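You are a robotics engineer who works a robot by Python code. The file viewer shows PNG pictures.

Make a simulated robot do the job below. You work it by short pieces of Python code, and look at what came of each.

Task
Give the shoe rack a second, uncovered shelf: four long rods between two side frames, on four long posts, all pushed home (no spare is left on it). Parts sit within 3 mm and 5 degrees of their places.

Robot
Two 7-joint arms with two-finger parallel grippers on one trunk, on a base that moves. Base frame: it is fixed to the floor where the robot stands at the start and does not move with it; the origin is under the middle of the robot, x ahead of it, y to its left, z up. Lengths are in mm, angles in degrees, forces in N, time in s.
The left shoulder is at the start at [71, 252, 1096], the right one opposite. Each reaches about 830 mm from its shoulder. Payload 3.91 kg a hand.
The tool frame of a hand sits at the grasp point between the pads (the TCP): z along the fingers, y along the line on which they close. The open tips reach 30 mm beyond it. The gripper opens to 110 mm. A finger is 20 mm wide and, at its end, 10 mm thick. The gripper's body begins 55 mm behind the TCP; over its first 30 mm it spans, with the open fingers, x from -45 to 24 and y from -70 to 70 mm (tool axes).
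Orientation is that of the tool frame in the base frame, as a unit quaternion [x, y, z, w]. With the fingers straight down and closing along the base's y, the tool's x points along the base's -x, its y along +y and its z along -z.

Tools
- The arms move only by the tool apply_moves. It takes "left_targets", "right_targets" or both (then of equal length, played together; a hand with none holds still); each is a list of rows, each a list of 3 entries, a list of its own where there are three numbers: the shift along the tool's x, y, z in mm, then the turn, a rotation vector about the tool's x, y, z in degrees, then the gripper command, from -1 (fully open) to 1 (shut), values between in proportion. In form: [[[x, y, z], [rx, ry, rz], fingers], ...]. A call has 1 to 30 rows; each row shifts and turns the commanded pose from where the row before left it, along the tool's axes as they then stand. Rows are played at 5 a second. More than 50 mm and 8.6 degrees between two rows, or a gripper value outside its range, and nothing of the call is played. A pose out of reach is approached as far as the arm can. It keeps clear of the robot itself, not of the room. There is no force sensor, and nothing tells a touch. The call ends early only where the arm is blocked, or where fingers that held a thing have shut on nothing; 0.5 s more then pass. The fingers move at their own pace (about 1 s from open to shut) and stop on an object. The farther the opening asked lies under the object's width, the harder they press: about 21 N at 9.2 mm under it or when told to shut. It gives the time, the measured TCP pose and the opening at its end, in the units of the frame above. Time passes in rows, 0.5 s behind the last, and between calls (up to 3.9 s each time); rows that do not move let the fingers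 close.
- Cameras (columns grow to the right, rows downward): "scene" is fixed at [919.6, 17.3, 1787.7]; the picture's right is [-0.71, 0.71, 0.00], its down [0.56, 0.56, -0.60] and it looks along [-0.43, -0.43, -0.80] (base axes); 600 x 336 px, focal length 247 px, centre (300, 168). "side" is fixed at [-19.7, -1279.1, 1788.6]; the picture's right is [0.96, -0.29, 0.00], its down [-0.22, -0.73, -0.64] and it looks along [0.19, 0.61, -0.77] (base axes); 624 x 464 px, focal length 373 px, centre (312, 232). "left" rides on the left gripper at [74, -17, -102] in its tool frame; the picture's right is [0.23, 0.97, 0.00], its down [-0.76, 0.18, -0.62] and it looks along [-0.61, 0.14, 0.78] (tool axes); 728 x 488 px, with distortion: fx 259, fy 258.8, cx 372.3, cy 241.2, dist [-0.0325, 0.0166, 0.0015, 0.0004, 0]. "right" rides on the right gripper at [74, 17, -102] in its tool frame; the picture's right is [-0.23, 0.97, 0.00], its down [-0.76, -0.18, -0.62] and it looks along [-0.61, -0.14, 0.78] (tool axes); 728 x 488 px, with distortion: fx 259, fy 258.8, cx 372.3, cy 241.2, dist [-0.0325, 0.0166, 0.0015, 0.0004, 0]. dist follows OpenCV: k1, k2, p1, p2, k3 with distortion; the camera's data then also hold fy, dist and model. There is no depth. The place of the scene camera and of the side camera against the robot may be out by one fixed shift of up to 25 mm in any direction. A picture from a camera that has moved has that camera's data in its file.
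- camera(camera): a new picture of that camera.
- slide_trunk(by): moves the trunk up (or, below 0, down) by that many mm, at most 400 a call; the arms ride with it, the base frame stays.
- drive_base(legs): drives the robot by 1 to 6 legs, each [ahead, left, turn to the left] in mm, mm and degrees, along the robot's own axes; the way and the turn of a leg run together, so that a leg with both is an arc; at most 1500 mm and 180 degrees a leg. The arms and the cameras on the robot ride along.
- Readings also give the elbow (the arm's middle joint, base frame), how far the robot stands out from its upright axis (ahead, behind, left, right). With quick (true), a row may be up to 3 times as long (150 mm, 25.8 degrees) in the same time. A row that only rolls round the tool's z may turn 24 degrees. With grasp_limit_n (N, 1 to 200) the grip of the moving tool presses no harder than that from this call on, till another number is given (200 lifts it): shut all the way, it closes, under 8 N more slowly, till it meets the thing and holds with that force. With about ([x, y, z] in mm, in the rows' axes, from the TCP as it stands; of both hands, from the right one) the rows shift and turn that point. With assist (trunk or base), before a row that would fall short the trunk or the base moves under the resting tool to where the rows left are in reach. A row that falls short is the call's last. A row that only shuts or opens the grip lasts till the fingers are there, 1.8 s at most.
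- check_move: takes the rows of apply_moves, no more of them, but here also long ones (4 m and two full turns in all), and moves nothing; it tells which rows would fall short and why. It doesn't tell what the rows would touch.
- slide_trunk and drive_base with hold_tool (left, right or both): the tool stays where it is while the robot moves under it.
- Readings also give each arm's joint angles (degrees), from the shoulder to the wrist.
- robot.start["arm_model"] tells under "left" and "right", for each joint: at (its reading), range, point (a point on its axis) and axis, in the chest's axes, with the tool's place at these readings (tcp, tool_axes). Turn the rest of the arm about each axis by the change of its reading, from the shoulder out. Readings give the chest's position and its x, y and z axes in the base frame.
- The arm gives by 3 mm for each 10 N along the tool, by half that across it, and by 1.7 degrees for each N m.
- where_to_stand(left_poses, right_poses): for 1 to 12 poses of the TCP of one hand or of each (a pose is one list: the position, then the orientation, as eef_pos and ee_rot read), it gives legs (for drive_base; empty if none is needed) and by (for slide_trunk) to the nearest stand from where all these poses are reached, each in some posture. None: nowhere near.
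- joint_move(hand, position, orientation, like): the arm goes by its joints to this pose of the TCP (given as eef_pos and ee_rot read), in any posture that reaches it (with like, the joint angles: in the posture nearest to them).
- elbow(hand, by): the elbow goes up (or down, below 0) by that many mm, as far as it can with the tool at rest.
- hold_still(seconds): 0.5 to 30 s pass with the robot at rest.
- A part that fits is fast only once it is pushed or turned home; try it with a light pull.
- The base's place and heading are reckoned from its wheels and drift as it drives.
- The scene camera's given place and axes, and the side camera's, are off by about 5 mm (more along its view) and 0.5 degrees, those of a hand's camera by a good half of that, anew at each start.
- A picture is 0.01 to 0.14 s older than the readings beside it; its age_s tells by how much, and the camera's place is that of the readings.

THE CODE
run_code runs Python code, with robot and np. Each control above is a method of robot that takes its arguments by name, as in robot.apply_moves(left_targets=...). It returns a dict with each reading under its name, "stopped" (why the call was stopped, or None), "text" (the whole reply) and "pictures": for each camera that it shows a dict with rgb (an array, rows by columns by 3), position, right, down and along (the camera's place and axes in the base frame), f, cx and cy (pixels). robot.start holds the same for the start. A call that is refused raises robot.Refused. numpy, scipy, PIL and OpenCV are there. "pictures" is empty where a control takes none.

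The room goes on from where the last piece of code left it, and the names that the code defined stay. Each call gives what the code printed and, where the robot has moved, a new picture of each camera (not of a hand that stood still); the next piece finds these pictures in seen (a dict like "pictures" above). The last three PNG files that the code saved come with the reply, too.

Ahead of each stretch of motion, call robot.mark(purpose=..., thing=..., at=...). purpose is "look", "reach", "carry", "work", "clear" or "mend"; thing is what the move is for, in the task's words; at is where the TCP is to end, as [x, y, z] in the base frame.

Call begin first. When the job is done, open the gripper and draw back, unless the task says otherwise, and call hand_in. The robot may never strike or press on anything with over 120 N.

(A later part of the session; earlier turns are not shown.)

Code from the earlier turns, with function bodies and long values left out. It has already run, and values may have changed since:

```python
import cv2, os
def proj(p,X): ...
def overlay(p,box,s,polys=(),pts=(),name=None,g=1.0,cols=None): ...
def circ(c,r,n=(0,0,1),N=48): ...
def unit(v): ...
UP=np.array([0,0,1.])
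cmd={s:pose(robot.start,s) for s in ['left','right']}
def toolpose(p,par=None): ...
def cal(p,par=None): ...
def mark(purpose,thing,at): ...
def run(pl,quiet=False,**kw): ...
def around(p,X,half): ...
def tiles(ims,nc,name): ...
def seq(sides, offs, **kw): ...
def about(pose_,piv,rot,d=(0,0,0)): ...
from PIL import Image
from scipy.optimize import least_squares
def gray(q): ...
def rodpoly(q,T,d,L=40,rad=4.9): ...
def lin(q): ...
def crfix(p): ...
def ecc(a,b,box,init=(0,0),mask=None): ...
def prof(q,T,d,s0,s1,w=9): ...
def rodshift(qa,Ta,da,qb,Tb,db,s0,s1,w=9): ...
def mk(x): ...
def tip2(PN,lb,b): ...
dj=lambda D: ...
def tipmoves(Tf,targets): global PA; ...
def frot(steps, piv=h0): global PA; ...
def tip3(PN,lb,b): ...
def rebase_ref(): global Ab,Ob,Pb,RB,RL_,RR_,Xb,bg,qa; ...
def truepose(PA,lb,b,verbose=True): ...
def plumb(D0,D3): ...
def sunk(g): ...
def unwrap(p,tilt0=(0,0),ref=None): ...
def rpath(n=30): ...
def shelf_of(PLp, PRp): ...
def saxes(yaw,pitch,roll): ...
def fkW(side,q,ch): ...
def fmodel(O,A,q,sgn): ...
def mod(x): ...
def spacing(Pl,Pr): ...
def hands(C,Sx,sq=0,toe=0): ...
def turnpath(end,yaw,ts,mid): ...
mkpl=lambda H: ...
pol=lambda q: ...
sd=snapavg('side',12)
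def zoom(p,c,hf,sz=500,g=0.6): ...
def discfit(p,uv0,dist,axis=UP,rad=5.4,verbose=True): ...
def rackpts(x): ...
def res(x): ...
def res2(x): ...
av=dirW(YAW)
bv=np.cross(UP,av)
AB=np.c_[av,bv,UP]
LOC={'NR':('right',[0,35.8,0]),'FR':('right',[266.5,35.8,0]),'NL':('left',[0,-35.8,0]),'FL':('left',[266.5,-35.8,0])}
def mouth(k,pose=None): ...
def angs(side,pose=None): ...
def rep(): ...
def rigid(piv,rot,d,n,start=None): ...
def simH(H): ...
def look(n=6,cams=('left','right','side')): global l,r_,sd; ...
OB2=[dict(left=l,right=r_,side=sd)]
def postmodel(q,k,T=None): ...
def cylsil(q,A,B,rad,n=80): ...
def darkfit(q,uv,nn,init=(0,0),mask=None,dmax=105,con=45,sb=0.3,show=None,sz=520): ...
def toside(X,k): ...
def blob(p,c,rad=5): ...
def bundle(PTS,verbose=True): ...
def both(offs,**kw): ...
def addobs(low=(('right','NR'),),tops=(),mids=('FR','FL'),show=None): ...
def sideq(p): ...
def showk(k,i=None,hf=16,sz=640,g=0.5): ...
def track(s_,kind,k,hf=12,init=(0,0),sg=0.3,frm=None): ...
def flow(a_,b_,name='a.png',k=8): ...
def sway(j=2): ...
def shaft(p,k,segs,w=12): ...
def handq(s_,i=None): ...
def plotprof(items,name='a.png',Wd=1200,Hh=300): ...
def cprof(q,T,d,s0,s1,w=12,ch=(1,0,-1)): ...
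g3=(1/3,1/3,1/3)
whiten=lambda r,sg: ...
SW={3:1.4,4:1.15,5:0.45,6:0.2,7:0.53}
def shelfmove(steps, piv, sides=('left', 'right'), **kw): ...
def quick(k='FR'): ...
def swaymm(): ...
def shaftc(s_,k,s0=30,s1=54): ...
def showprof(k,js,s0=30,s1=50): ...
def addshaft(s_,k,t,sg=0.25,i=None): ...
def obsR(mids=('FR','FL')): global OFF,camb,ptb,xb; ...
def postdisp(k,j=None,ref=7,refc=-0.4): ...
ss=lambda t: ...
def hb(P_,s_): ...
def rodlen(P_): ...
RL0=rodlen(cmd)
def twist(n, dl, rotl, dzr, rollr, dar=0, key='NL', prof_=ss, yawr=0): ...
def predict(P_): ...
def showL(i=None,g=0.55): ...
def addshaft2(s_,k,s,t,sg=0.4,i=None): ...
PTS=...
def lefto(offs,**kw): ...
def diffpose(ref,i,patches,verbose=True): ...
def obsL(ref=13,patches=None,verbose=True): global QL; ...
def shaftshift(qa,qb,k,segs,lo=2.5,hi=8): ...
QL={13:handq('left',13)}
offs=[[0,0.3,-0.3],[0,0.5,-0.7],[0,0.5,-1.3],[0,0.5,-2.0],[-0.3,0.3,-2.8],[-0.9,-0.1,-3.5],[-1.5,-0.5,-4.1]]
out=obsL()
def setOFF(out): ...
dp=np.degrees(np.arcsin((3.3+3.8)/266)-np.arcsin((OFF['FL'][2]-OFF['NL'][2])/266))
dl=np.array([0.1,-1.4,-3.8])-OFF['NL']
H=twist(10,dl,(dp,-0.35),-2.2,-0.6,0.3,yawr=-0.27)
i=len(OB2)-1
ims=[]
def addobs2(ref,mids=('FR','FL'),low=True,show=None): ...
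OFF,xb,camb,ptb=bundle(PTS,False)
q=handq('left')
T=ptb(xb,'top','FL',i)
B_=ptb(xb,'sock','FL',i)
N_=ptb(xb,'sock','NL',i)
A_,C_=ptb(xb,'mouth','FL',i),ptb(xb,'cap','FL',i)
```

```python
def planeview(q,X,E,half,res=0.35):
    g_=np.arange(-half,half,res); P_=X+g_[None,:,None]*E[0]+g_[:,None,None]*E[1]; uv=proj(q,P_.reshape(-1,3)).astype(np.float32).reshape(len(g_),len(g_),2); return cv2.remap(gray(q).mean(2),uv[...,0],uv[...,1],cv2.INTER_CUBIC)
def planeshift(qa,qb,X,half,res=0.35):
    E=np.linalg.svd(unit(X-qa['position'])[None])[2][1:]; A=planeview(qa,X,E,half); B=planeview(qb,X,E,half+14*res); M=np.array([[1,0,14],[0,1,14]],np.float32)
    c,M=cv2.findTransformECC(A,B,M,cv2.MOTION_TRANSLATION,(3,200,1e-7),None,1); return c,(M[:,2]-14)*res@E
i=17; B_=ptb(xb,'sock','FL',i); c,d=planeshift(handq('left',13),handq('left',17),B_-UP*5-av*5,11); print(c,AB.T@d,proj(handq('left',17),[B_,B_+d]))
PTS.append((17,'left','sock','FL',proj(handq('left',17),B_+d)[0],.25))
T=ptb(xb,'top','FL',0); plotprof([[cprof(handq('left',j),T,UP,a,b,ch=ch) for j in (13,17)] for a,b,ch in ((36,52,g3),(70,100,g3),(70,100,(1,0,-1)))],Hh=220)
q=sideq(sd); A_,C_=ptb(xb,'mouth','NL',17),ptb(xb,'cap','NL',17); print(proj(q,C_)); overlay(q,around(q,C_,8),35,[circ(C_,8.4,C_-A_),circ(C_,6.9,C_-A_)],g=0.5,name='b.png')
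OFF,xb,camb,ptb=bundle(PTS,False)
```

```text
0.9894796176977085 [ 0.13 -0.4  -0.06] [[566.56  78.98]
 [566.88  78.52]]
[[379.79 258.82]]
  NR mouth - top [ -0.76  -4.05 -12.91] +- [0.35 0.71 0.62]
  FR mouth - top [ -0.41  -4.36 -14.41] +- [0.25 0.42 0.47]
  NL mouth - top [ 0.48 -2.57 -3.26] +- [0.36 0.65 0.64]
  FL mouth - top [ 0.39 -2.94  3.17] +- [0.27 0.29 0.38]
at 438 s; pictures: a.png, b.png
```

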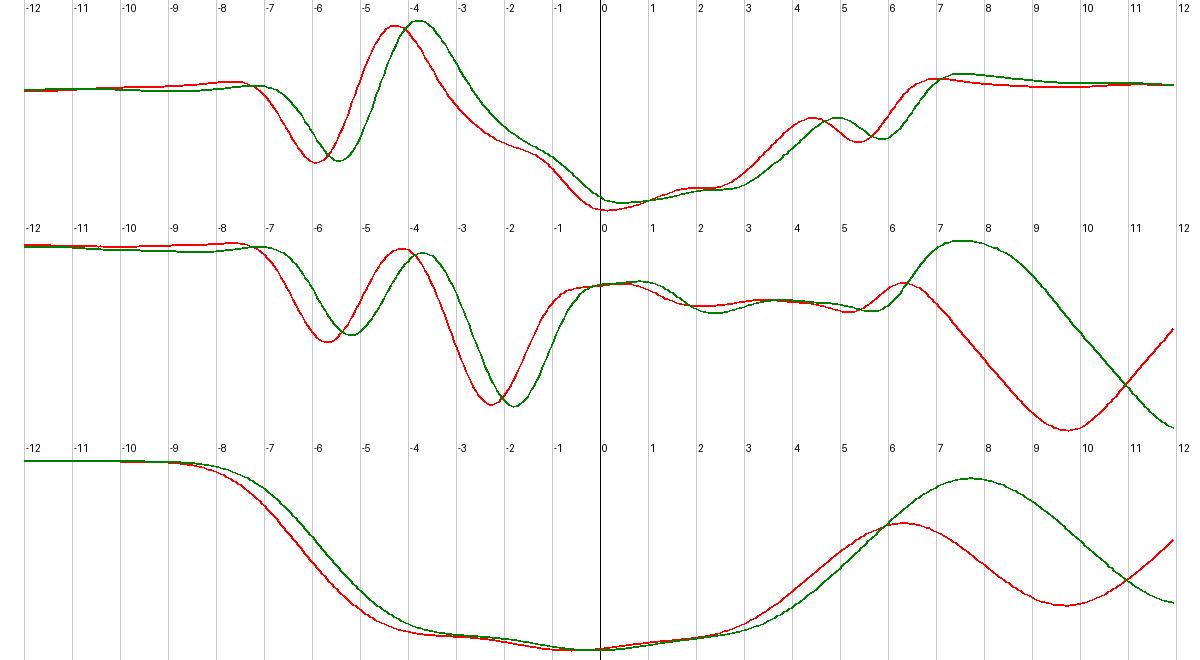

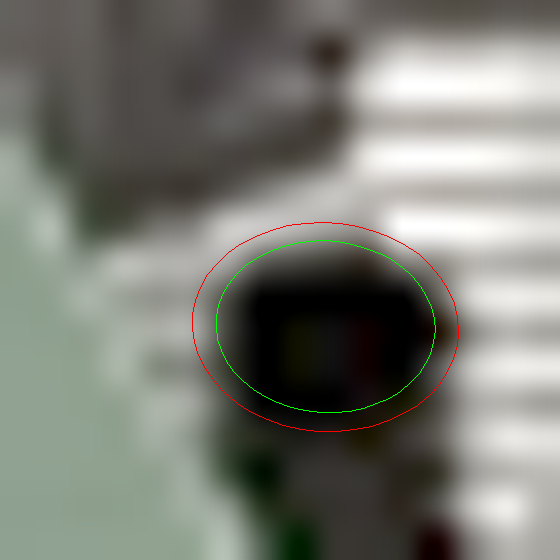

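```python
PATCH2=[((576,82),11,'r',912,.12),((619,131),9,'r',882,.15),((661,208),10,'r',882,.15),((640,290),9,'z',150,.3),((38,89),14,'d',1100,.12),((25,38),12,'d',1100,.15),((520,166),14,'z',0,.3),((468,135),14,'d',4000,.12),((552,50),10,'z',100,.25),((716,366),9,'r',918,.3)]
QL[17]=handq('left',17)
offs=[[-0.2,0,-1.0],[-0.4,0,-1.8],[-0.4,0,-2.05],[-0.4,0.1,-2.05],[-0.4,1.0,-2.05],[-0.4,2.4,-2.05],[-0.4,3.8,-2.05],[-0.4,4.8,-2.05],[-0.4,5.3,-2.05]]
mark('work','second shelf onto the far left post',cmd['left'][0]+AB@offs[-1])
seq(['left','right'],{'left':[AB@np.array(o,float) for o in offs],'right':[AB@[0,o[1],o[2]*0.5] for o in offs]}); rep(); out=obsL(17,PATCH2)
shaftshift(QL[17],QL[18],'FL',[(36,52),(70,100)],-8,5); plotprof([[cprof(QL[j],T,UP,a,b,ch=g3) for j in (17,18)] for a,b in ((36,52),(70,100))],Hh=220)
```

```text
t 440.2 stopped: None | base [134.11 -77.73] -93.1 chest [ 131.93 -149.02 1031.9 ] trunk [-281.0, 233.0]
  left room [ 476.06 -777.01 1093.32] off cmd [ 1.86  0.3  -1.49] [0.0, 0.08, 0.16] gap 21.5 q [ 81  14  -1 109 -13 -64 101] elbow [ 451. -437.  819.]
  right room [-119.32 -721.09 1085.95] off cmd [-3.    0.36 -0.93] [0.07, 0.13, 0.24] gap 21.4 q [ 86   0 -22 108 140  85 -59] elbow [-125. -427.  833.]
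  NR mouth - post top (ahead, left, up) [  0.56   0.65 -14.76]
  FR mouth - post top (ahead, left, up) [  0.56   2.4  -15.21]
  NL mouth - post top (ahead, left, up) [-1.9   1.74 -6.79]
  FL mouth - post top (ahead, left, up) [-1.99  2.49  0.07]
  yaw,pitch,roll right [ 0.19 -0.1   3.55] left [-0.02  1.48  6.49] spacing [626.1, 625.3] cmd [621.2, 620.8]
pic left 431
pic right 432
pic side 433
sway 0.51
shift [-0.2   0.19 -0.08] n 69 med 0.1 sd [0.03 0.06 0.03]
   (576, 82) 0.967 [ 0.62 -5.3 ]
   (619, 131) 0.992 [ 1.47 -5.68]
   (661, 208) 0.994 [ 2.85 -5.68]
   (640, 290) 0.951 [-0.28 -1.13]
   (38, 89) 0.999 [-3.13 -1.67]
   (25, 38) 0.998 [-3.78 -2.41]
   (520, 166) 0.991 [-0.09 -1.33]
   (468, 135) 0.959 [-0.46 -0.52]
   (552, 50) 0.993 [-0.34 -1.18]
   (716, 366) 0.983 [ 4.14 -3.28]
left moved [-0.98  4.51 -2.32] [ 0.06  0.08 -0.  ] +- [0.15 0.14 0.23] res 6.6 | mouth - rest top {'NL': array([-0.49,  2.05, -5.58]), 'FL': array([-0.58,  1.65,  0.46])}
shaft shift, as at the top [[-1.04, -1.4, 1.0], [-0.84, -1.67, 0.98]] along [ 0.39 -0.92  0.  ]
at 440 s; pictures: scene, right, left, side, a.png
```

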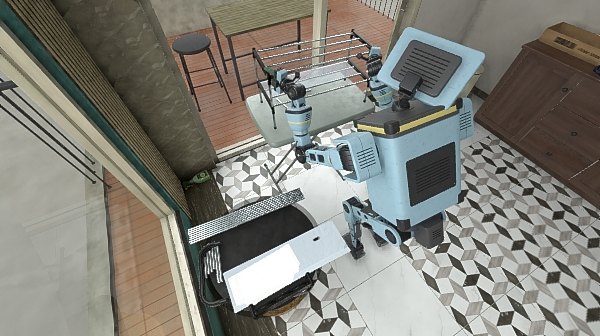

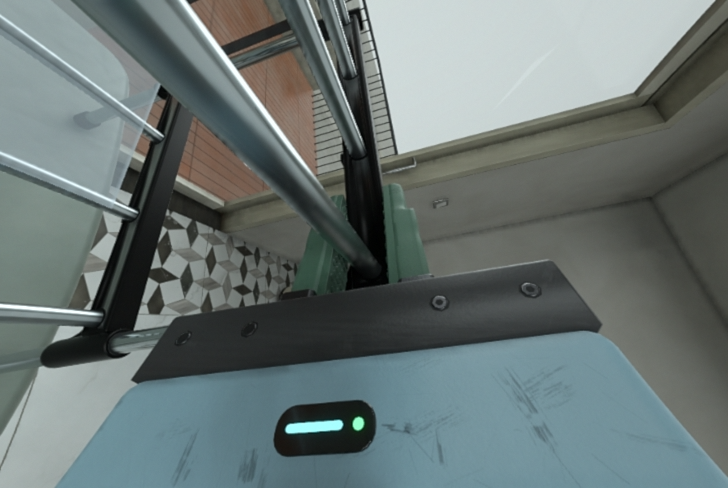

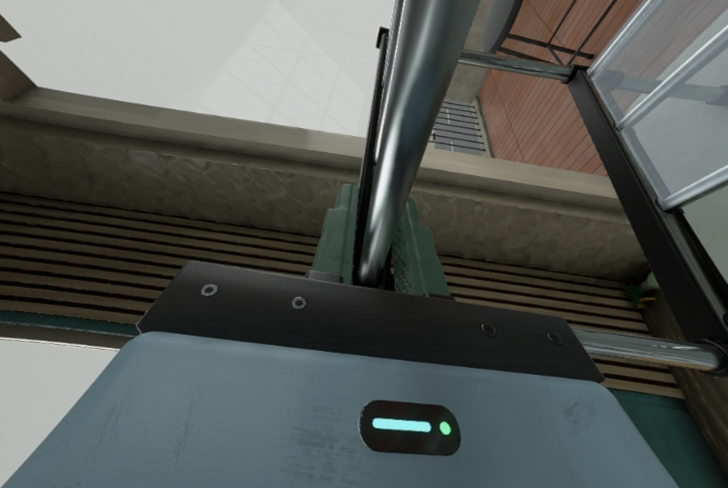

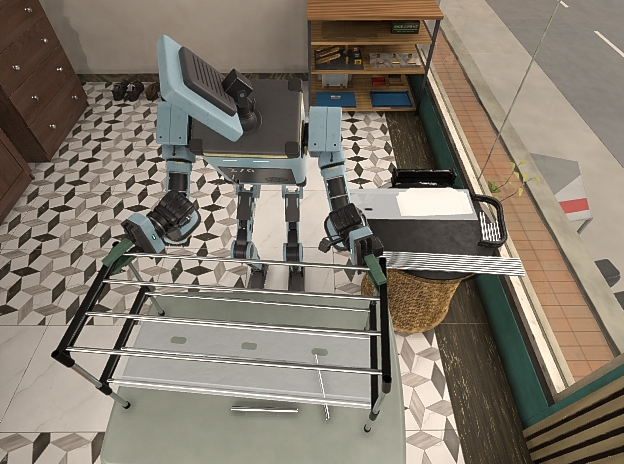

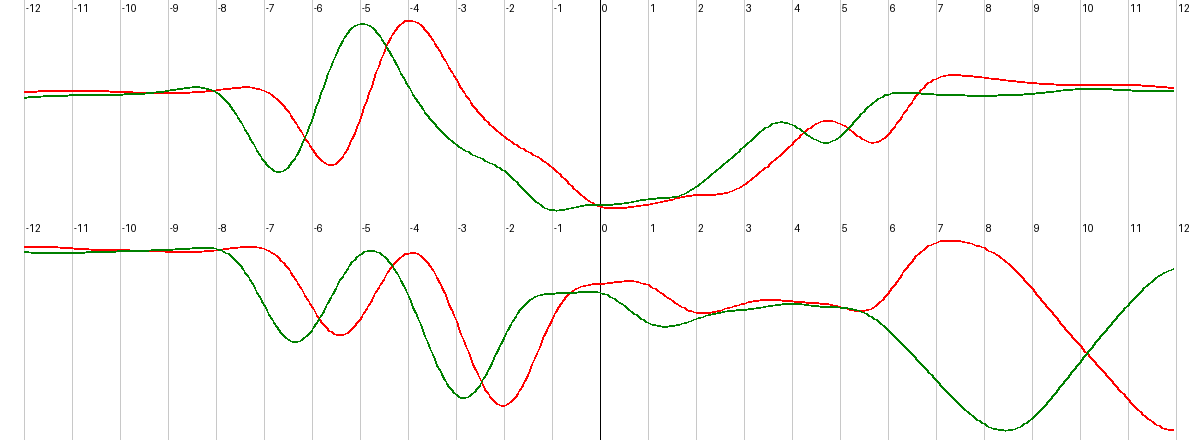

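```python
st=[(0.4,0.4,0,0,0,0),(0.7,0.8,0,0,-0.02,0),(0.7,0.9,-0.2,0,-0.12,0),(0.7,0.8,-0.3,0,-0.35,0),(0.7,0.5,-0.4,0,-0.7,-0.1),(0.7,0,-0.5,0,-1.1,-0.35),(0.7,-0.5,-0.6,0,-1.4,-0.7)]
H=shelfmove(st,mouth('NL'),sides=('left',))
for h,s_ in zip(H,st):
    f=lambda y:{'left':h['left'],'right':(cmd['right'][0]+bv*y[0],cmd['right'][1])}; y=least_squares(lambda y:rodlen(f(y))-RL0,[0.]).x; h.update(f(y))
mark('work','second shelf onto the far left post',H[-1]['left'][0]); run(mkpl(H)); rep(); out=obsL(17,PATCH2,False)
shaftshift(QL[17],QL[19],'FL',[(42,58),(70,100)],-8,5); print(rodlen(cmd),RL0)
```

```text
t 442.1 stopped: None | base [134.11 -77.73] -93.1 chest [ 131.93 -149.02 1031.9 ] trunk [-281.0, 233.0]
  left room [ 476.33 -778.7  1092.58] off cmd [ 2.32  0.19 -0.99] [-0.12, -0.2, 0.11] gap 21.5 q [ 81  14  -1 108 -12 -66 100] elbow [ 449. -440.  820.]
  right room [-119.28 -721.44 1086.28] off cmd [-2.86 -0.01 -0.6 ] [0.04, 0.06, 0.14] gap 21.4 q [ 86   0 -22 107 140  85 -59] elbow [-126. -429.  834.]
  NR mouth - post top (ahead, left, up) [  0.9    0.82 -14.46]
  FR mouth - post top (ahead, left, up) [  0.9    2.11 -14.81]
  NL mouth - post top (ahead, left, up) [-1.02  1.93 -6.86]
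  FL mouth - post top (ahead, left, up) [-1.02  2.52 -6.05]
  yaw,pitch,roll right [ 0.1  -0.08  3.63] left [-0.05  0.17  6.07] spacing [626.4, 625.7] cmd [621.3, 620.7]
pic left 434
pic right 435
pic side 436
sway 0.38
shift [ 0.25  0.03 -0.02] n 69 med 0.09 sd [0.03 0.06 0.03]
left moved [-0.42  5.42 -2.42] [-0.39  1.39  0.04] +- [0.2  0.13 0.26] res 8.7 | mouth - rest top {'NL': array([ 0.07,  2.97, -5.69]), 'FL': array([ 0.05,  2.79, -5.69])}
shaft shift, as at the top [[-1.68, -2.37, 0.99], [-1.3, -2.58, 0.99]] along [ 0.39 -0.92  0.  ]
[628.23 627.76] [628.19 627.79]
at 442 s; pictures: scene, side
```

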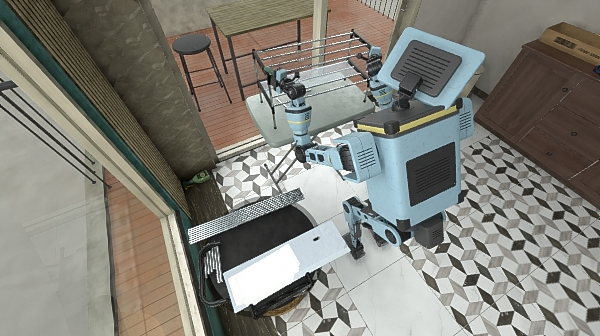

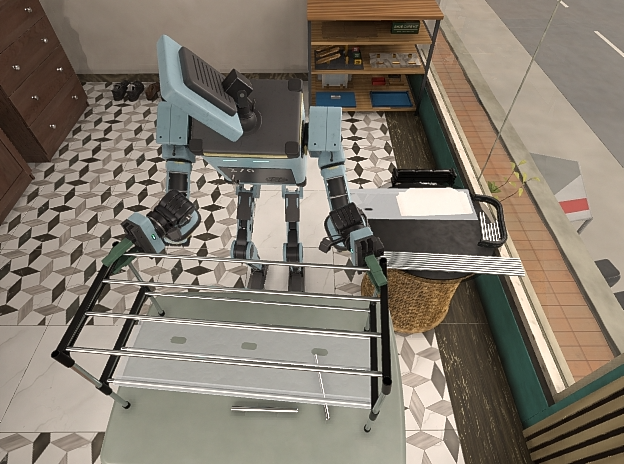

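```python
pl_,pr_=mouth('NL'),mouth('NR'); H=[]; n=12
for i in range(1,n+1):
    t1=ss(min(1,i/(n-3))); t2=ss(i/n)**1.3
    def f(y): return {'left':about(about(about(cmd['left'],pl_,av*-5.9*t1),pl_,bv*0.03*t1),pl_,UP*y[0],AB@[0,-2.7*t1,-14.3*t2]),'right':about(about(cmd['right'],pr_,av*-3.6*t1),pr_,UP*0.05*t1,AB@[-0.4*t1,y[1],-5.8*t2])}
    y=least_squares(lambda y:rodlen(f(y))-RL0,[0,0]).x; H.append(f(y))
print(y); simH(H)
mark('work','second shelf down the four posts',H[-1]['left'][0]); run(mkpl(H)); rep()
def obsAll(ref=17,full=True):
    global OFF,xb,camb,ptb
    o=look(10); i=len(OB2)-1; SW[i]=swaymm(); print('sway',SW[i]); ims=[]; addobs2(ref,show=ims); tiles(ims,3,'c.png'); OFF,xb,camb,ptb=bundle(PTS,False)
obsAll()
```

```text
[ 0.06 -1.19]
   left [ 81.  12.   1. 108. -12. -67. 103.] {'m': 35, 'e': np.float64(0.0), 'c': 999, 's6': 66, 'dq': 0} elbow [ 437. -439.  817.]
   right [ 85.   1. -24. 108. 138.  84. -60.] {'m': 23, 'e': np.float64(0.0), 'c': 999, 's6': 84, 'dq': 1} elbow [-127. -424.  828.]
t 444.6 stopped: None | base [134.11 -77.73] -93.1 chest [ 131.91 -148.92 1032.  ] trunk [-281.0, 233.0]
  left room [ 478.18 -778.13 1079.52] off cmd [ 3.12  0.89 -1.53] [-0.01, -0.35, 0.08] gap 21.5 q [ 80  13   0 108 -12 -67 104] elbow [ 446. -436.  817.]
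  right room [-117.26 -721.12 1080.41] off cmd [-2.01  0.01  0.37] [0.08, -0.22, 0.05] gap 21.4 q [ 85   2 -24 108 139  85 -59] elbow [-134. -424.  829.]
  NR mouth - post top (ahead, left, up) [  0.35   0.72 -19.51]
  FR mouth - post top (ahead, left, up) [  0.34   1.8  -20.17]
  NL mouth - post top (ahead, left, up) [ -1.85   0.19 -21.37]
  FL mouth - post top (ahead, left, up) [ -1.85   0.94 -21.2 ]
  yaw,pitch,roll right [ 0.05 -0.14  0.3 ] left [-0.02  0.04  0.31] spacing [626.2, 625.9] cmd [621.2, 620.8]
pic left 437
pic right 438
pic side 439
sway 0.13
shift [-0.22 -0.12 -0.03] n 63 med 0.05 sd [0.04 0.04 0.03]
shift [-0.56  0.7  -0.03] n 64 med 0.1 sd [0.03 0.06 0.03]
shift [-2.69 -0.26  0.25] n 76 med 0.09 sd [0.09 0.04 0.03]
  NR mouth - top [ -0.45   0.85 -19.67] +- [0.35 0.71 0.61]
  FR mouth - top [ -0.11  -0.27 -20.57] +- [0.25 0.41 0.46]
  NL mouth - top [  0.21   0.81 -20.82] +- [0.42 0.65 0.68]
  FL mouth - top [  0.18   0.06 -21.31] +- [0.36 0.33 0.75]
at 445 s; pictures: scene, right, left, side, c.png
```

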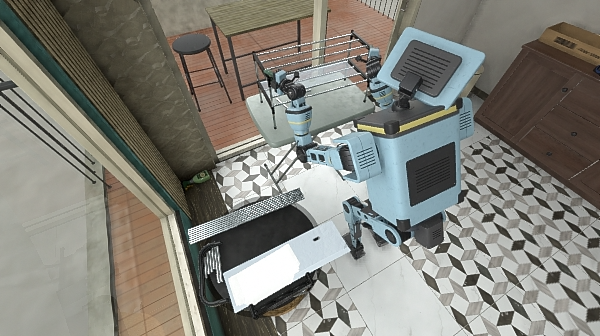

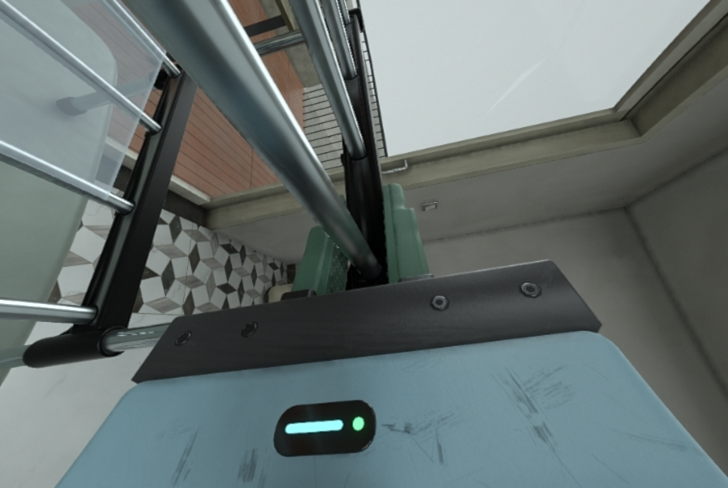

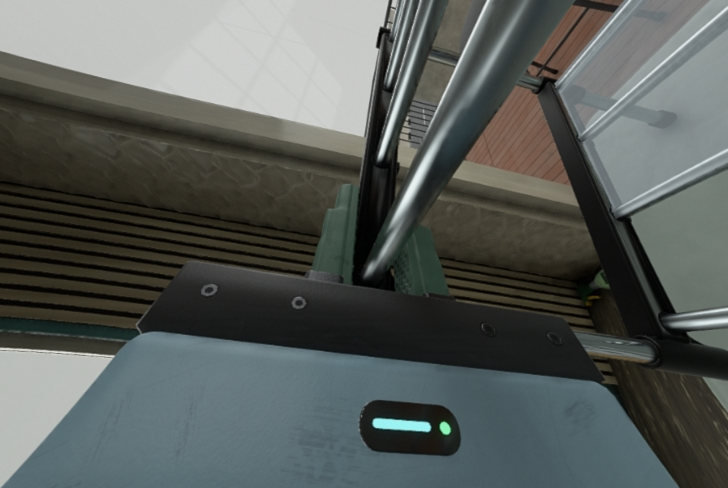

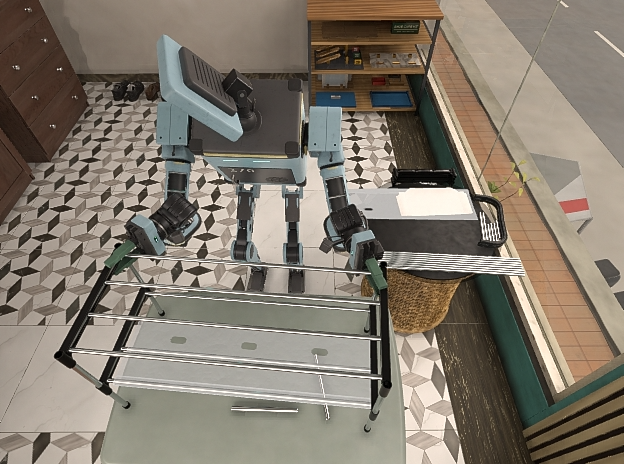

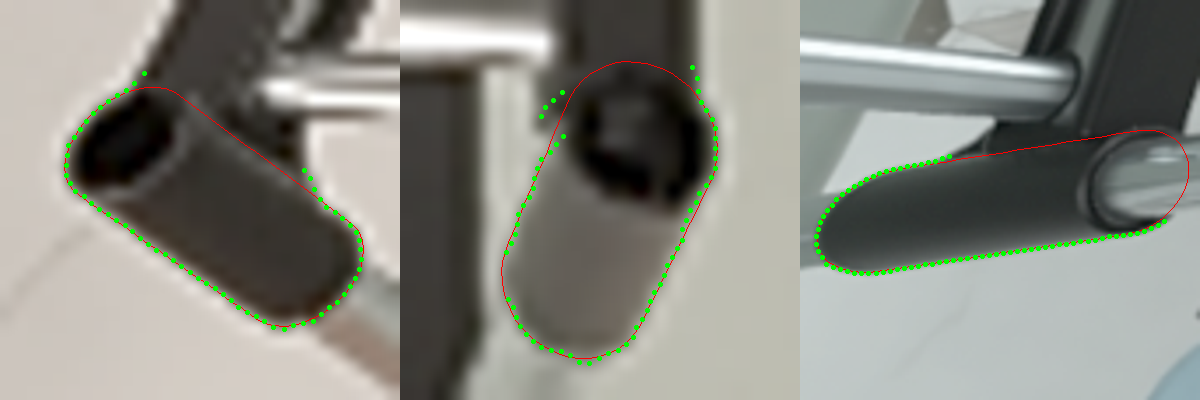

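```python
CMD0=dict(cmd); PIV={'left':mouth('NL'),'right':mouth('NR')}
def seat(dl,dr,pit,roll=-0.25,db=-0.4):
    return {s_:about(about(CMD0[s_],PIV[s_],av*roll),PIV[s_],bv*pit,AB@[0,db,-(dl if s_=='left' else dr)]) for s_ in cmd}
H=[seat(4.5*t,5.5*t,0.5*t,-0.25*t,-0.4*t) for t in (0.2,0.45,0.7,0.9,1)]
mark('work','second shelf home on the four posts',H[-1]['left'][0]); run(mkpl(H)); rep(); obsAll()
```

```text
t 446.1 stopped: None | base [134.11 -77.73] -93.1 chest [ 131.91 -148.51 1032.  ] trunk [-281.0, 233.0]
  left room [ 477.02 -778.17 1075.48] off cmd [ 2.23  1.15 -0.83] [-0.32, 0.01, 0.12] gap 21.2 q [ 80  12   0 108 -12 -67 104] elbow [ 442. -435.  814.]
  right room [-117.94 -720.74 1074.45] off cmd [-2.42  0.67  0.25] [-0.62, 0.08, 0.06] gap 21.4 q [ 84   2 -24 108 139  84 -59] elbow [-134. -424.  825.]
  NR mouth - post top (ahead, left, up) [  0.17  -0.3  -25.47]
  FR mouth - post top (ahead, left, up) [  0.17   0.83 -25.09]
  NL mouth - post top (ahead, left, up) [ -1.82  -1.35 -25.45]
  FL mouth - post top (ahead, left, up) [ -1.82  -0.41 -26.03]
  yaw,pitch,roll right [ 0.06  0.08 -0.18] left [ 0.02 -0.12 -0.27] spacing [625.8, 625.6] cmd [621.2, 620.8]
pic left 440
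pic right 441
pic side 442
sway -0.6
shift [-0.12 -0.25  0.01] n 63 med 0.05 sd [0.04 0.03 0.03]
shift [-0.45 -0.18 -0.02] n 57 med 0.08 sd [0.04 0.05 0.03]
shift [-1.07 -1.02  0.23] n 78 med 0.08 sd [0.09 0.04 0.03]
  NR mouth - top [ -0.75   0.63 -25.25] +- [0.35 0.71 0.61]
  FR mouth - top [ -0.4   -0.29 -24.78] +- [0.25 0.41 0.46]
  NL mouth - top [ -0.94   0.18 -24.36] +- [0.42 0.65 0.68]
  FL mouth - top [ -0.97  -0.44 -25.47] +- [0.36 0.33 0.75]
at 446 s; pictures: scene, right, left, side, c.png
```

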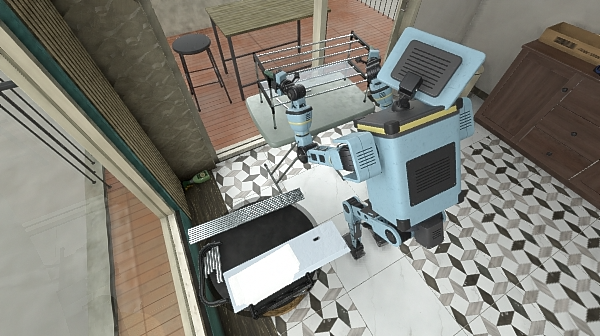

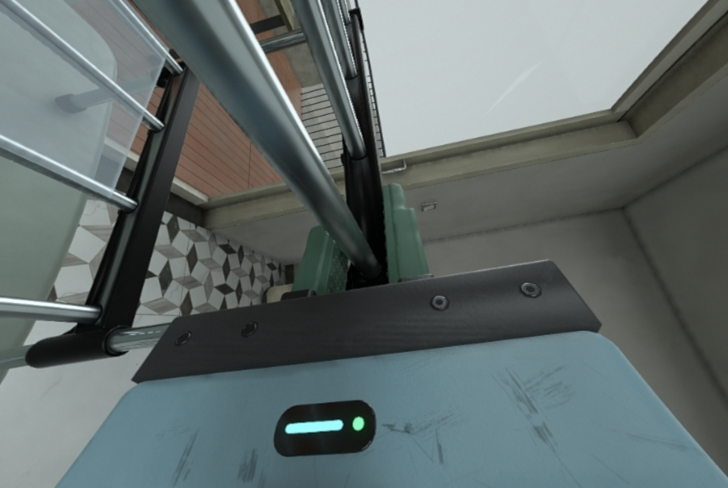

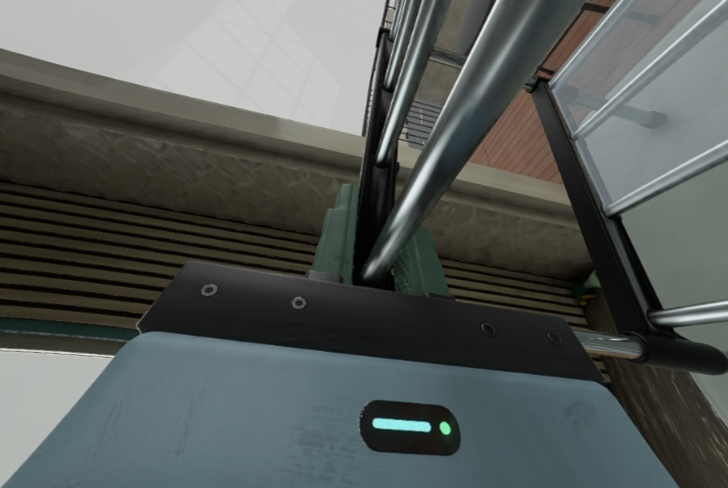

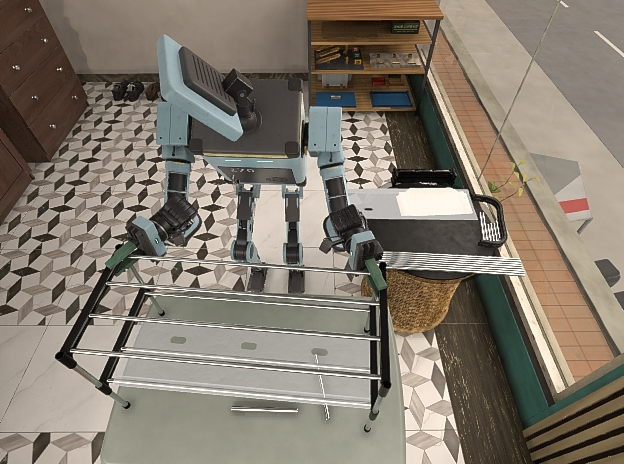

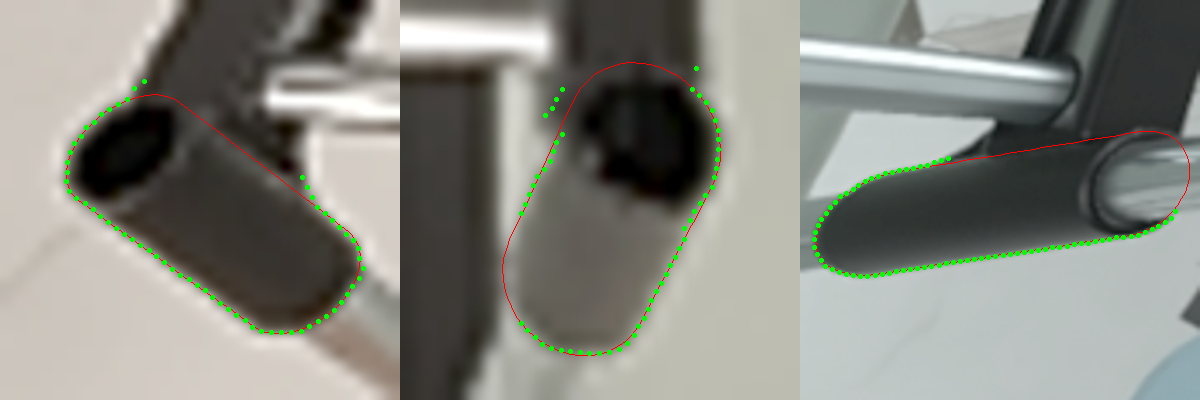

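```python
H=[seat(4.5+4.2*t,5.5+4.6*t,0.5+1.3*t,-0.25+0.15*t,-0.4+0.5*t) for t in (0.25,0.55,0.85,1,1)]
mark('work','second shelf home on the four posts',H[-1]['left'][0]); run(mkpl(H)); rep(); obsAll()
```

```text
t 447.2 stopped: None | base [134.11 -77.73] -93.1 chest [ 132.85 -147.76 1032.2 ] trunk [-281.0, 233.0]
  left room [ 477.22 -778.13 1075.35] off cmd [2.1  2.05 4.14] [-1.36, -0.06, 0.26] gap 21.2 q [ 80  12   0 108 -12 -67 104] elbow [ 439. -435.  815.]
  right room [-118.   -720.42 1073.94] off cmd [-2.81  1.82  5.03] [-1.49, 0.45, 0.18] gap 21.4 q [ 84   2 -24 108 139  84 -59] elbow [-136. -422.  825.]
  NR mouth - post top (ahead, left, up) [ -0.37  -0.54 -25.73]
  FR mouth - post top (ahead, left, up) [ -0.37   1.13 -27.21]
  NL mouth - post top (ahead, left, up) [ -2.07  -1.05 -25.33]
  FL mouth - post top (ahead, left, up) [ -2.08   0.56 -27.15]
  yaw,pitch,roll right [ 0.18 -0.32 -0.33] left [ 0.17 -0.39  0.04] spacing [626.0, 626.0] cmd [621.2, 620.8]
pic left 443
pic right 444
pic side 445
sway -0.19
shift [-0.78 -0.52  0.02] n 63 med 0.09 sd [0.05 0.04 0.03]
shift [-0.54 -0.15 -0.02] n 56 med 0.09 sd [0.04 0.06 0.03]
shift [-1.01 -0.28  0.23] n 76 med 0.11 sd [0.09 0.05 0.04]
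  NR mouth - top [ -1.23   0.11 -25.25] +- [0.35 0.71 0.61]
  FR mouth - top [ -0.89  -0.99 -26.08] +- [0.25 0.41 0.46]
  NL mouth - top [ -1.09  -0.48 -24.41] +- [0.42 0.65 0.68]
  FL mouth - top [ -1.13  -0.51 -26.71] +- [0.36 0.33 0.75]
at 447 s; pictures: scene, side, c.png
```

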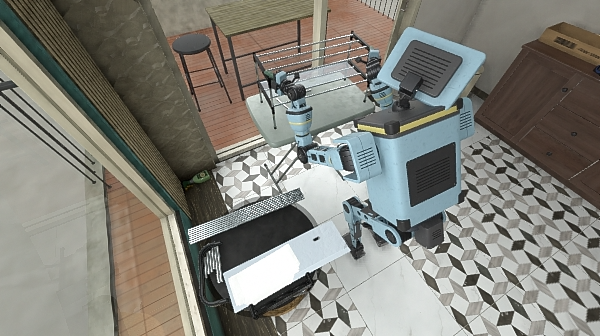

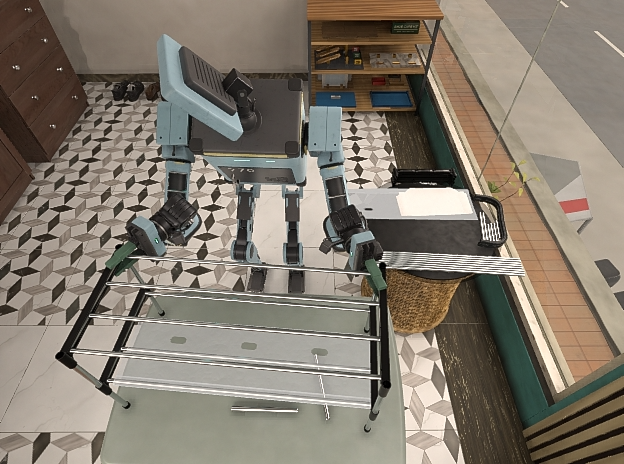

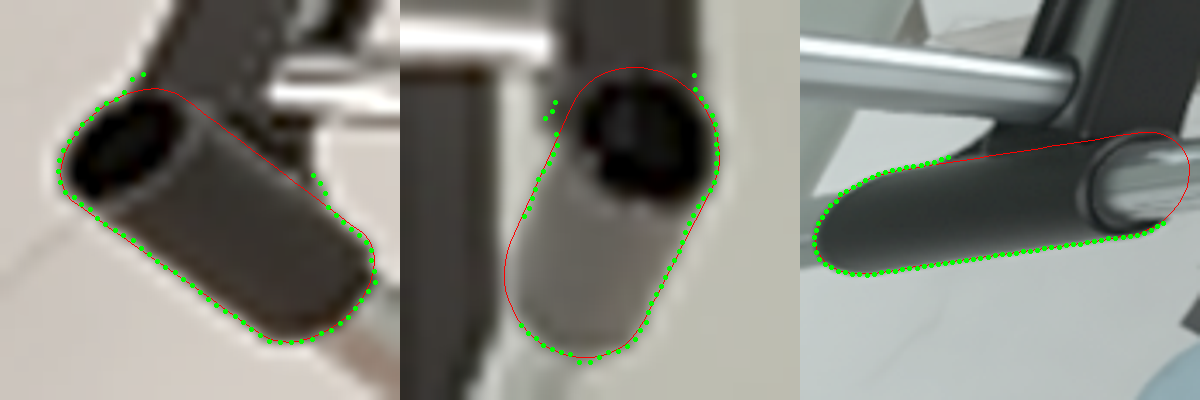

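```python
H=[seat(6.5,7.7,1.1,-0.1,0.1),seat(4.0,5.2,0.2,-0.1,0.1),seat(2.6,3.8,0,-0.1,0.1),seat(1.4,2.6,-0.05,-0.1,0.1),seat(0.8,2.1,-0.05,-0.1,0.1)]
mark('work','second shelf, light pull',H[-1]['left'][0]); run(mkpl(H)); rep(); obsAll()
a_=OB2[21]['side']
for nm,box in [('FR socket',(92,378,114,398)),('FL socket',(364,406,382,424)),('FR foot',(120,399,134,412)),('FL foot',(361,424,374,436)),('lower rod3',(160,380,330,408))]: print(nm,ecc(a_,sd,box))
A=gray(OB2[20]['side']).mean(2); B=gray(sd).mean(2); D=np.clip(128+3*(B*A.mean()/B.mean()-A),0,255).astype(np.uint8); Image.fromarray(D).crop((20,220,440,464)).resize((1680,976),Image.BICUBIC).save('a.png')
```

```text
t 448.5 stopped: None | base [134.11 -77.73] -93.1 chest [ 132.42 -149.72 1031.6 ] trunk [-281.0, 233.0]
  left room [ 478.04 -778.45 1077.95] off cmd [ 2.81  0.55 -2.36] [0.25, 0.16, 0.18] gap 21.2 q [ 81  12   1 108 -12 -67 103] elbow [ 442. -440.  818.]
  right room [-116.68 -721.37 1077.02] off cmd [-1.6  -0.26 -0.92] [0.05, 0.14, 0.07] gap 21.4 q [ 84   2 -24 108 139  84 -59] elbow [-135. -425.  825.]
  NR mouth - post top (ahead, left, up) [  0.62   1.02 -22.85]
  FR mouth - post top (ahead, left, up) [  0.62   2.18 -22.97]
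  NL mouth - post top (ahead, left, up) [ -1.64  -0.38 -22.98]
  FL mouth - post top (ahead, left, up) [ -1.65   0.86 -23.55]
  yaw,pitch,roll right [ 0.07 -0.03 -0.16] left [ 0.09 -0.12 -0.32] spacing [625.5, 625.5] cmd [621.2, 620.8]
pic left 446
pic right 447
pic side 448
sway 0.17
shift [-0.74 -0.51 -0.  ] n 63 med 0.07 sd [0.04 0.04 0.03]
shift [-0.36 -0.16 -0.02] n 61 med 0.09 sd [0.04 0.06 0.03]
shift [-2.33 -1.61  0.26] n 75 med 0.07 sd [0.09 0.04 0.04]
  NR mouth - top [ -0.45   0.21 -22.4 ] +- [0.35 0.71 0.61]
  FR mouth - top [ -0.12  -1.5  -22.72] +- [0.25 0.41 0.46]
  NL mouth - top [ -0.36  -0.06 -21.94] +- [0.42 0.65 0.68]
  FL mouth - top [ -0.38  -0.09 -22.72] +- [0.36 0.33 0.75]
FR socket (0.993, array([0.11, 0.07]))
FL socket (0.985, array([0.15, 0.17]))
FR foot (0.999, array([-0.01,  0.  ]))
FL foot (0.998, array([-0.01, -0.01]))
lower rod3 (0.994, array([-0.21,  0.03]))
at 449 s; pictures: scene, left, side, c.png, a.png
```

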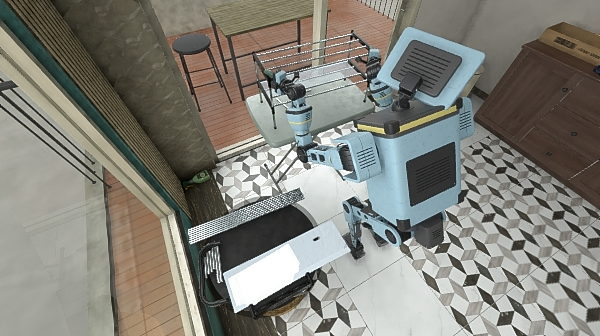

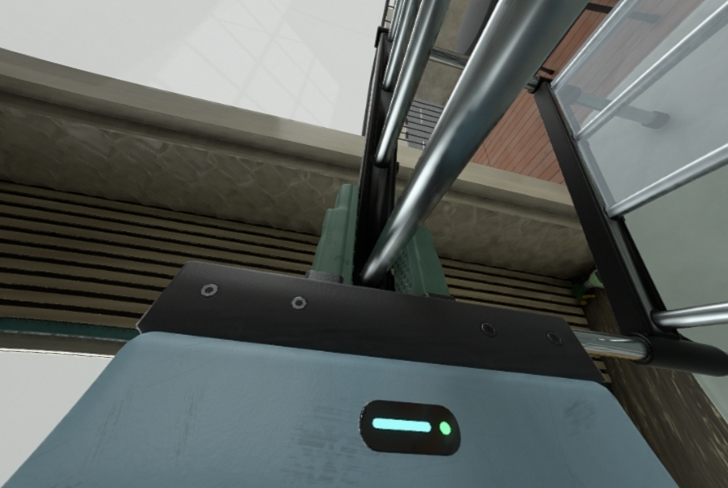

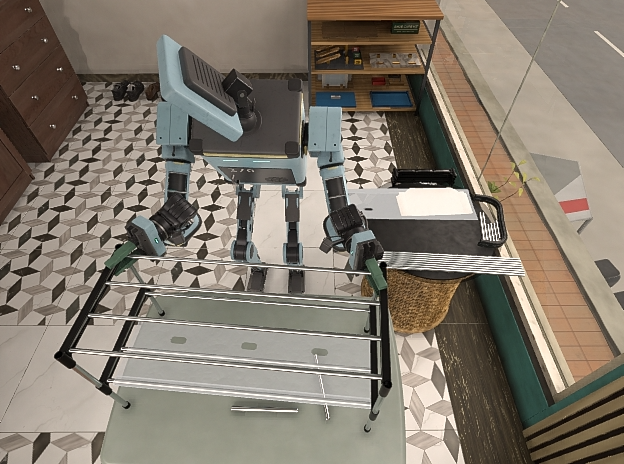

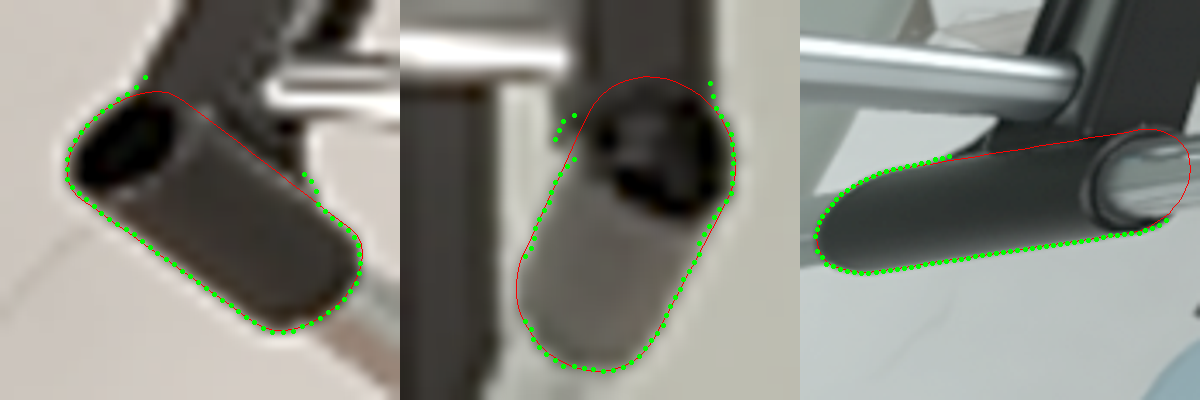

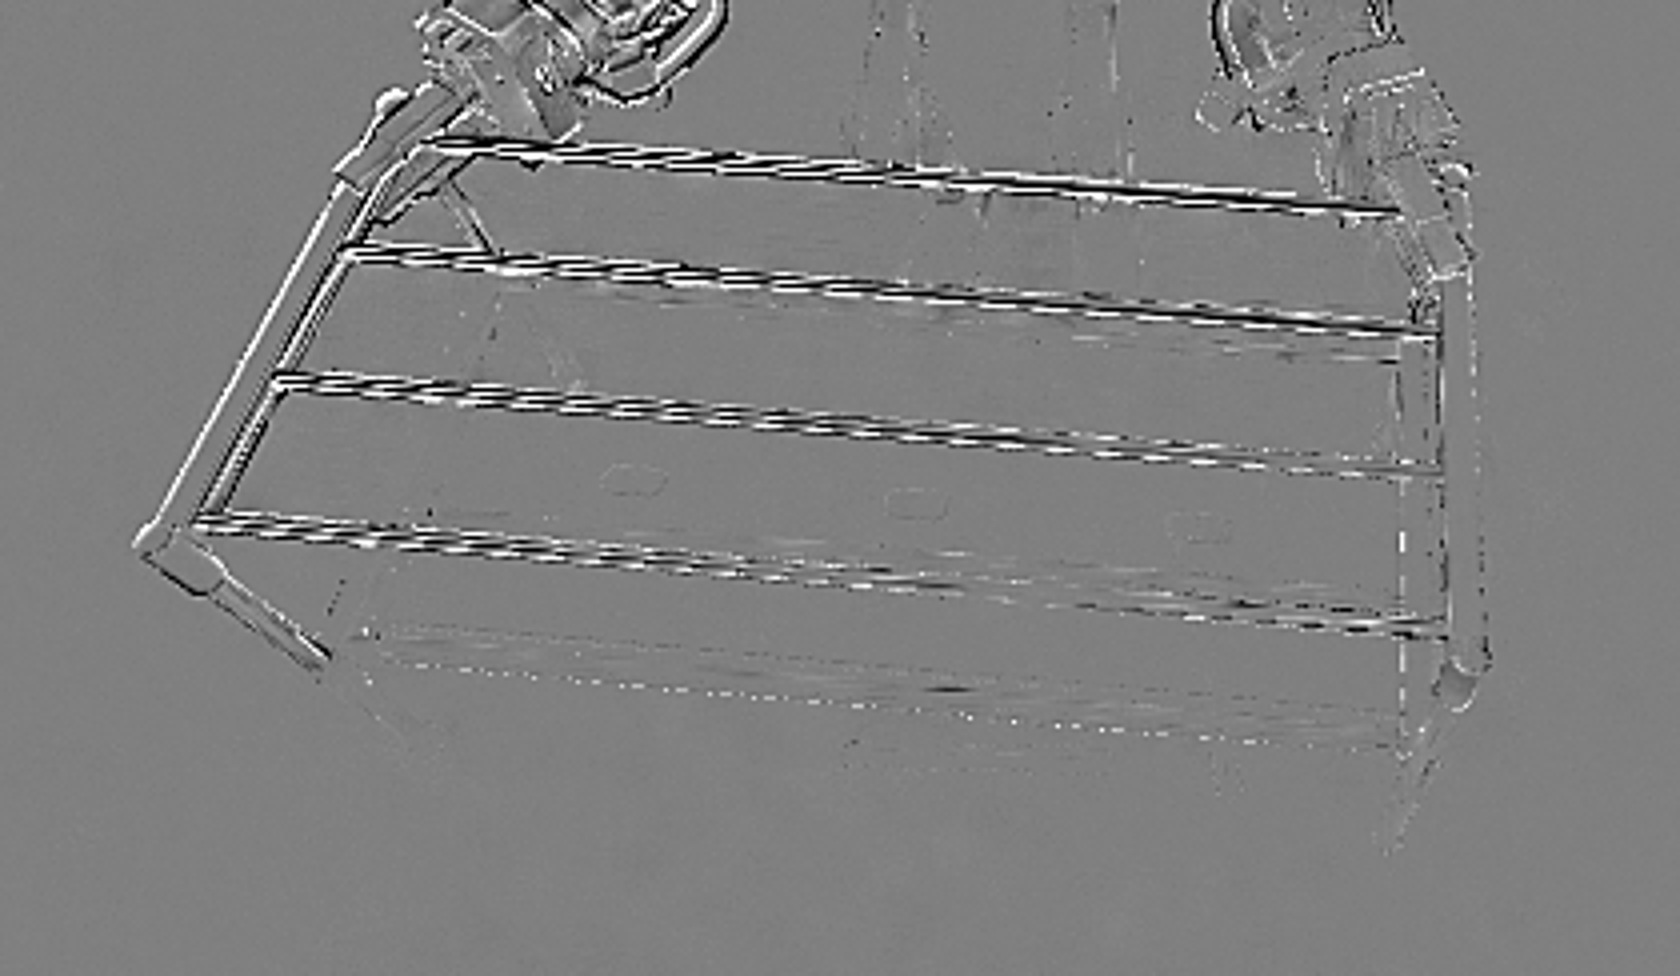

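```python
L0,R0=3.6,5.2   # commands at which the near ends just reach their seats
prof_=[(-1.2,-1.2,0.2),(0.5,1.0,0.6),(1.2,4.0,1.0),(1.2,6.8,1.2),(1.2,7.5,1.2),(2.0,6.8,1.2),(4.4,4.4,1.2),(6.8,2.0,1.2),(7.5,1.2,1.2)]
H=[seat(L0+a,R0+b,p,-0.05,0.1) for a,b,p in prof_]
mark('work','second shelf home on the four posts',H[-1]['left'][0]); run(mkpl(H)); rep(); obsAll()
for nm,box in [('FR foot',(120,399,134,412)),('FL foot',(361,424,374,436)),('table left edge',(392,410,412,460)),('table right edge',(96,420,116,460))]: print(nm,ecc(OB2[20]['side'],sd,box))
```

```text
t 450.5 stopped: None | base [134.11 -77.73] -93.1 chest [ 132.2  -147.61 1031.3 ] trunk [-281.0, 233.0]
  left room [ 477.27 -776.99 1074.67] off cmd [2.15 2.81 5.48] [-1.04, -0.47, 0.15] gap 21.2 q [ 80  12   0 109 -13 -67 103] elbow [ 441. -435.  813.]
  right room [-117.99 -719.55 1074.46] off cmd [-2.81  2.32  1.5 ] [-1.05, 0.1, 0.15] gap 21.4 q [ 84   2 -24 108 139  84 -59] elbow [-133. -422.  825.]
  NR mouth - post top (ahead, left, up) [ -1.15  -0.38 -25.37]
  FR mouth - post top (ahead, left, up) [ -1.15   1.19 -26.23]
  NL mouth - post top (ahead, left, up) [ -3.04  -0.78 -26.06]
  FL mouth - post top (ahead, left, up) [ -3.04   0.37 -26.77]
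  yaw,pitch,roll right [ 0.16 -0.18  0.04] left [ 0.07 -0.15  0.47] spacing [626.1, 625.7] cmd [621.2, 620.8]
pic left 449
pic right 450
pic side 451
sway 0.33
shift [-0.15 -0.3   0.  ] n 63 med 0.09 sd [0.04 0.04 0.03]
shift [-0.23 -0.29 -0.04] n 59 med 0.08 sd [0.03 0.06 0.03]
shift [-0.64 -0.09  0.25] n 75 med 0.11 sd [0.1  0.05 0.05]
  NR mouth - top [ -1.38  -0.66 -25.13] +- [0.35 0.71 0.61]
  FR mouth - top [ -1.05  -1.35 -25.54] +- [0.25 0.41 0.46]
  NL mouth - top [ -2.02  -0.58 -25.26] +- [0.42 0.65 0.68]
  FL mouth - top [ -2.05  -0.32 -26.38] +- [0.36 0.33 0.75]
FR foot (0.999, array([ 0.  , -0.03]))
FL foot (0.998, array([-0.01,  0.01]))
table left edge (1.0, array([0., 0.]))
table right edge (1.0, array([ 0., -0.]))
at 450 s; pictures: scene, left, side, c.png
```

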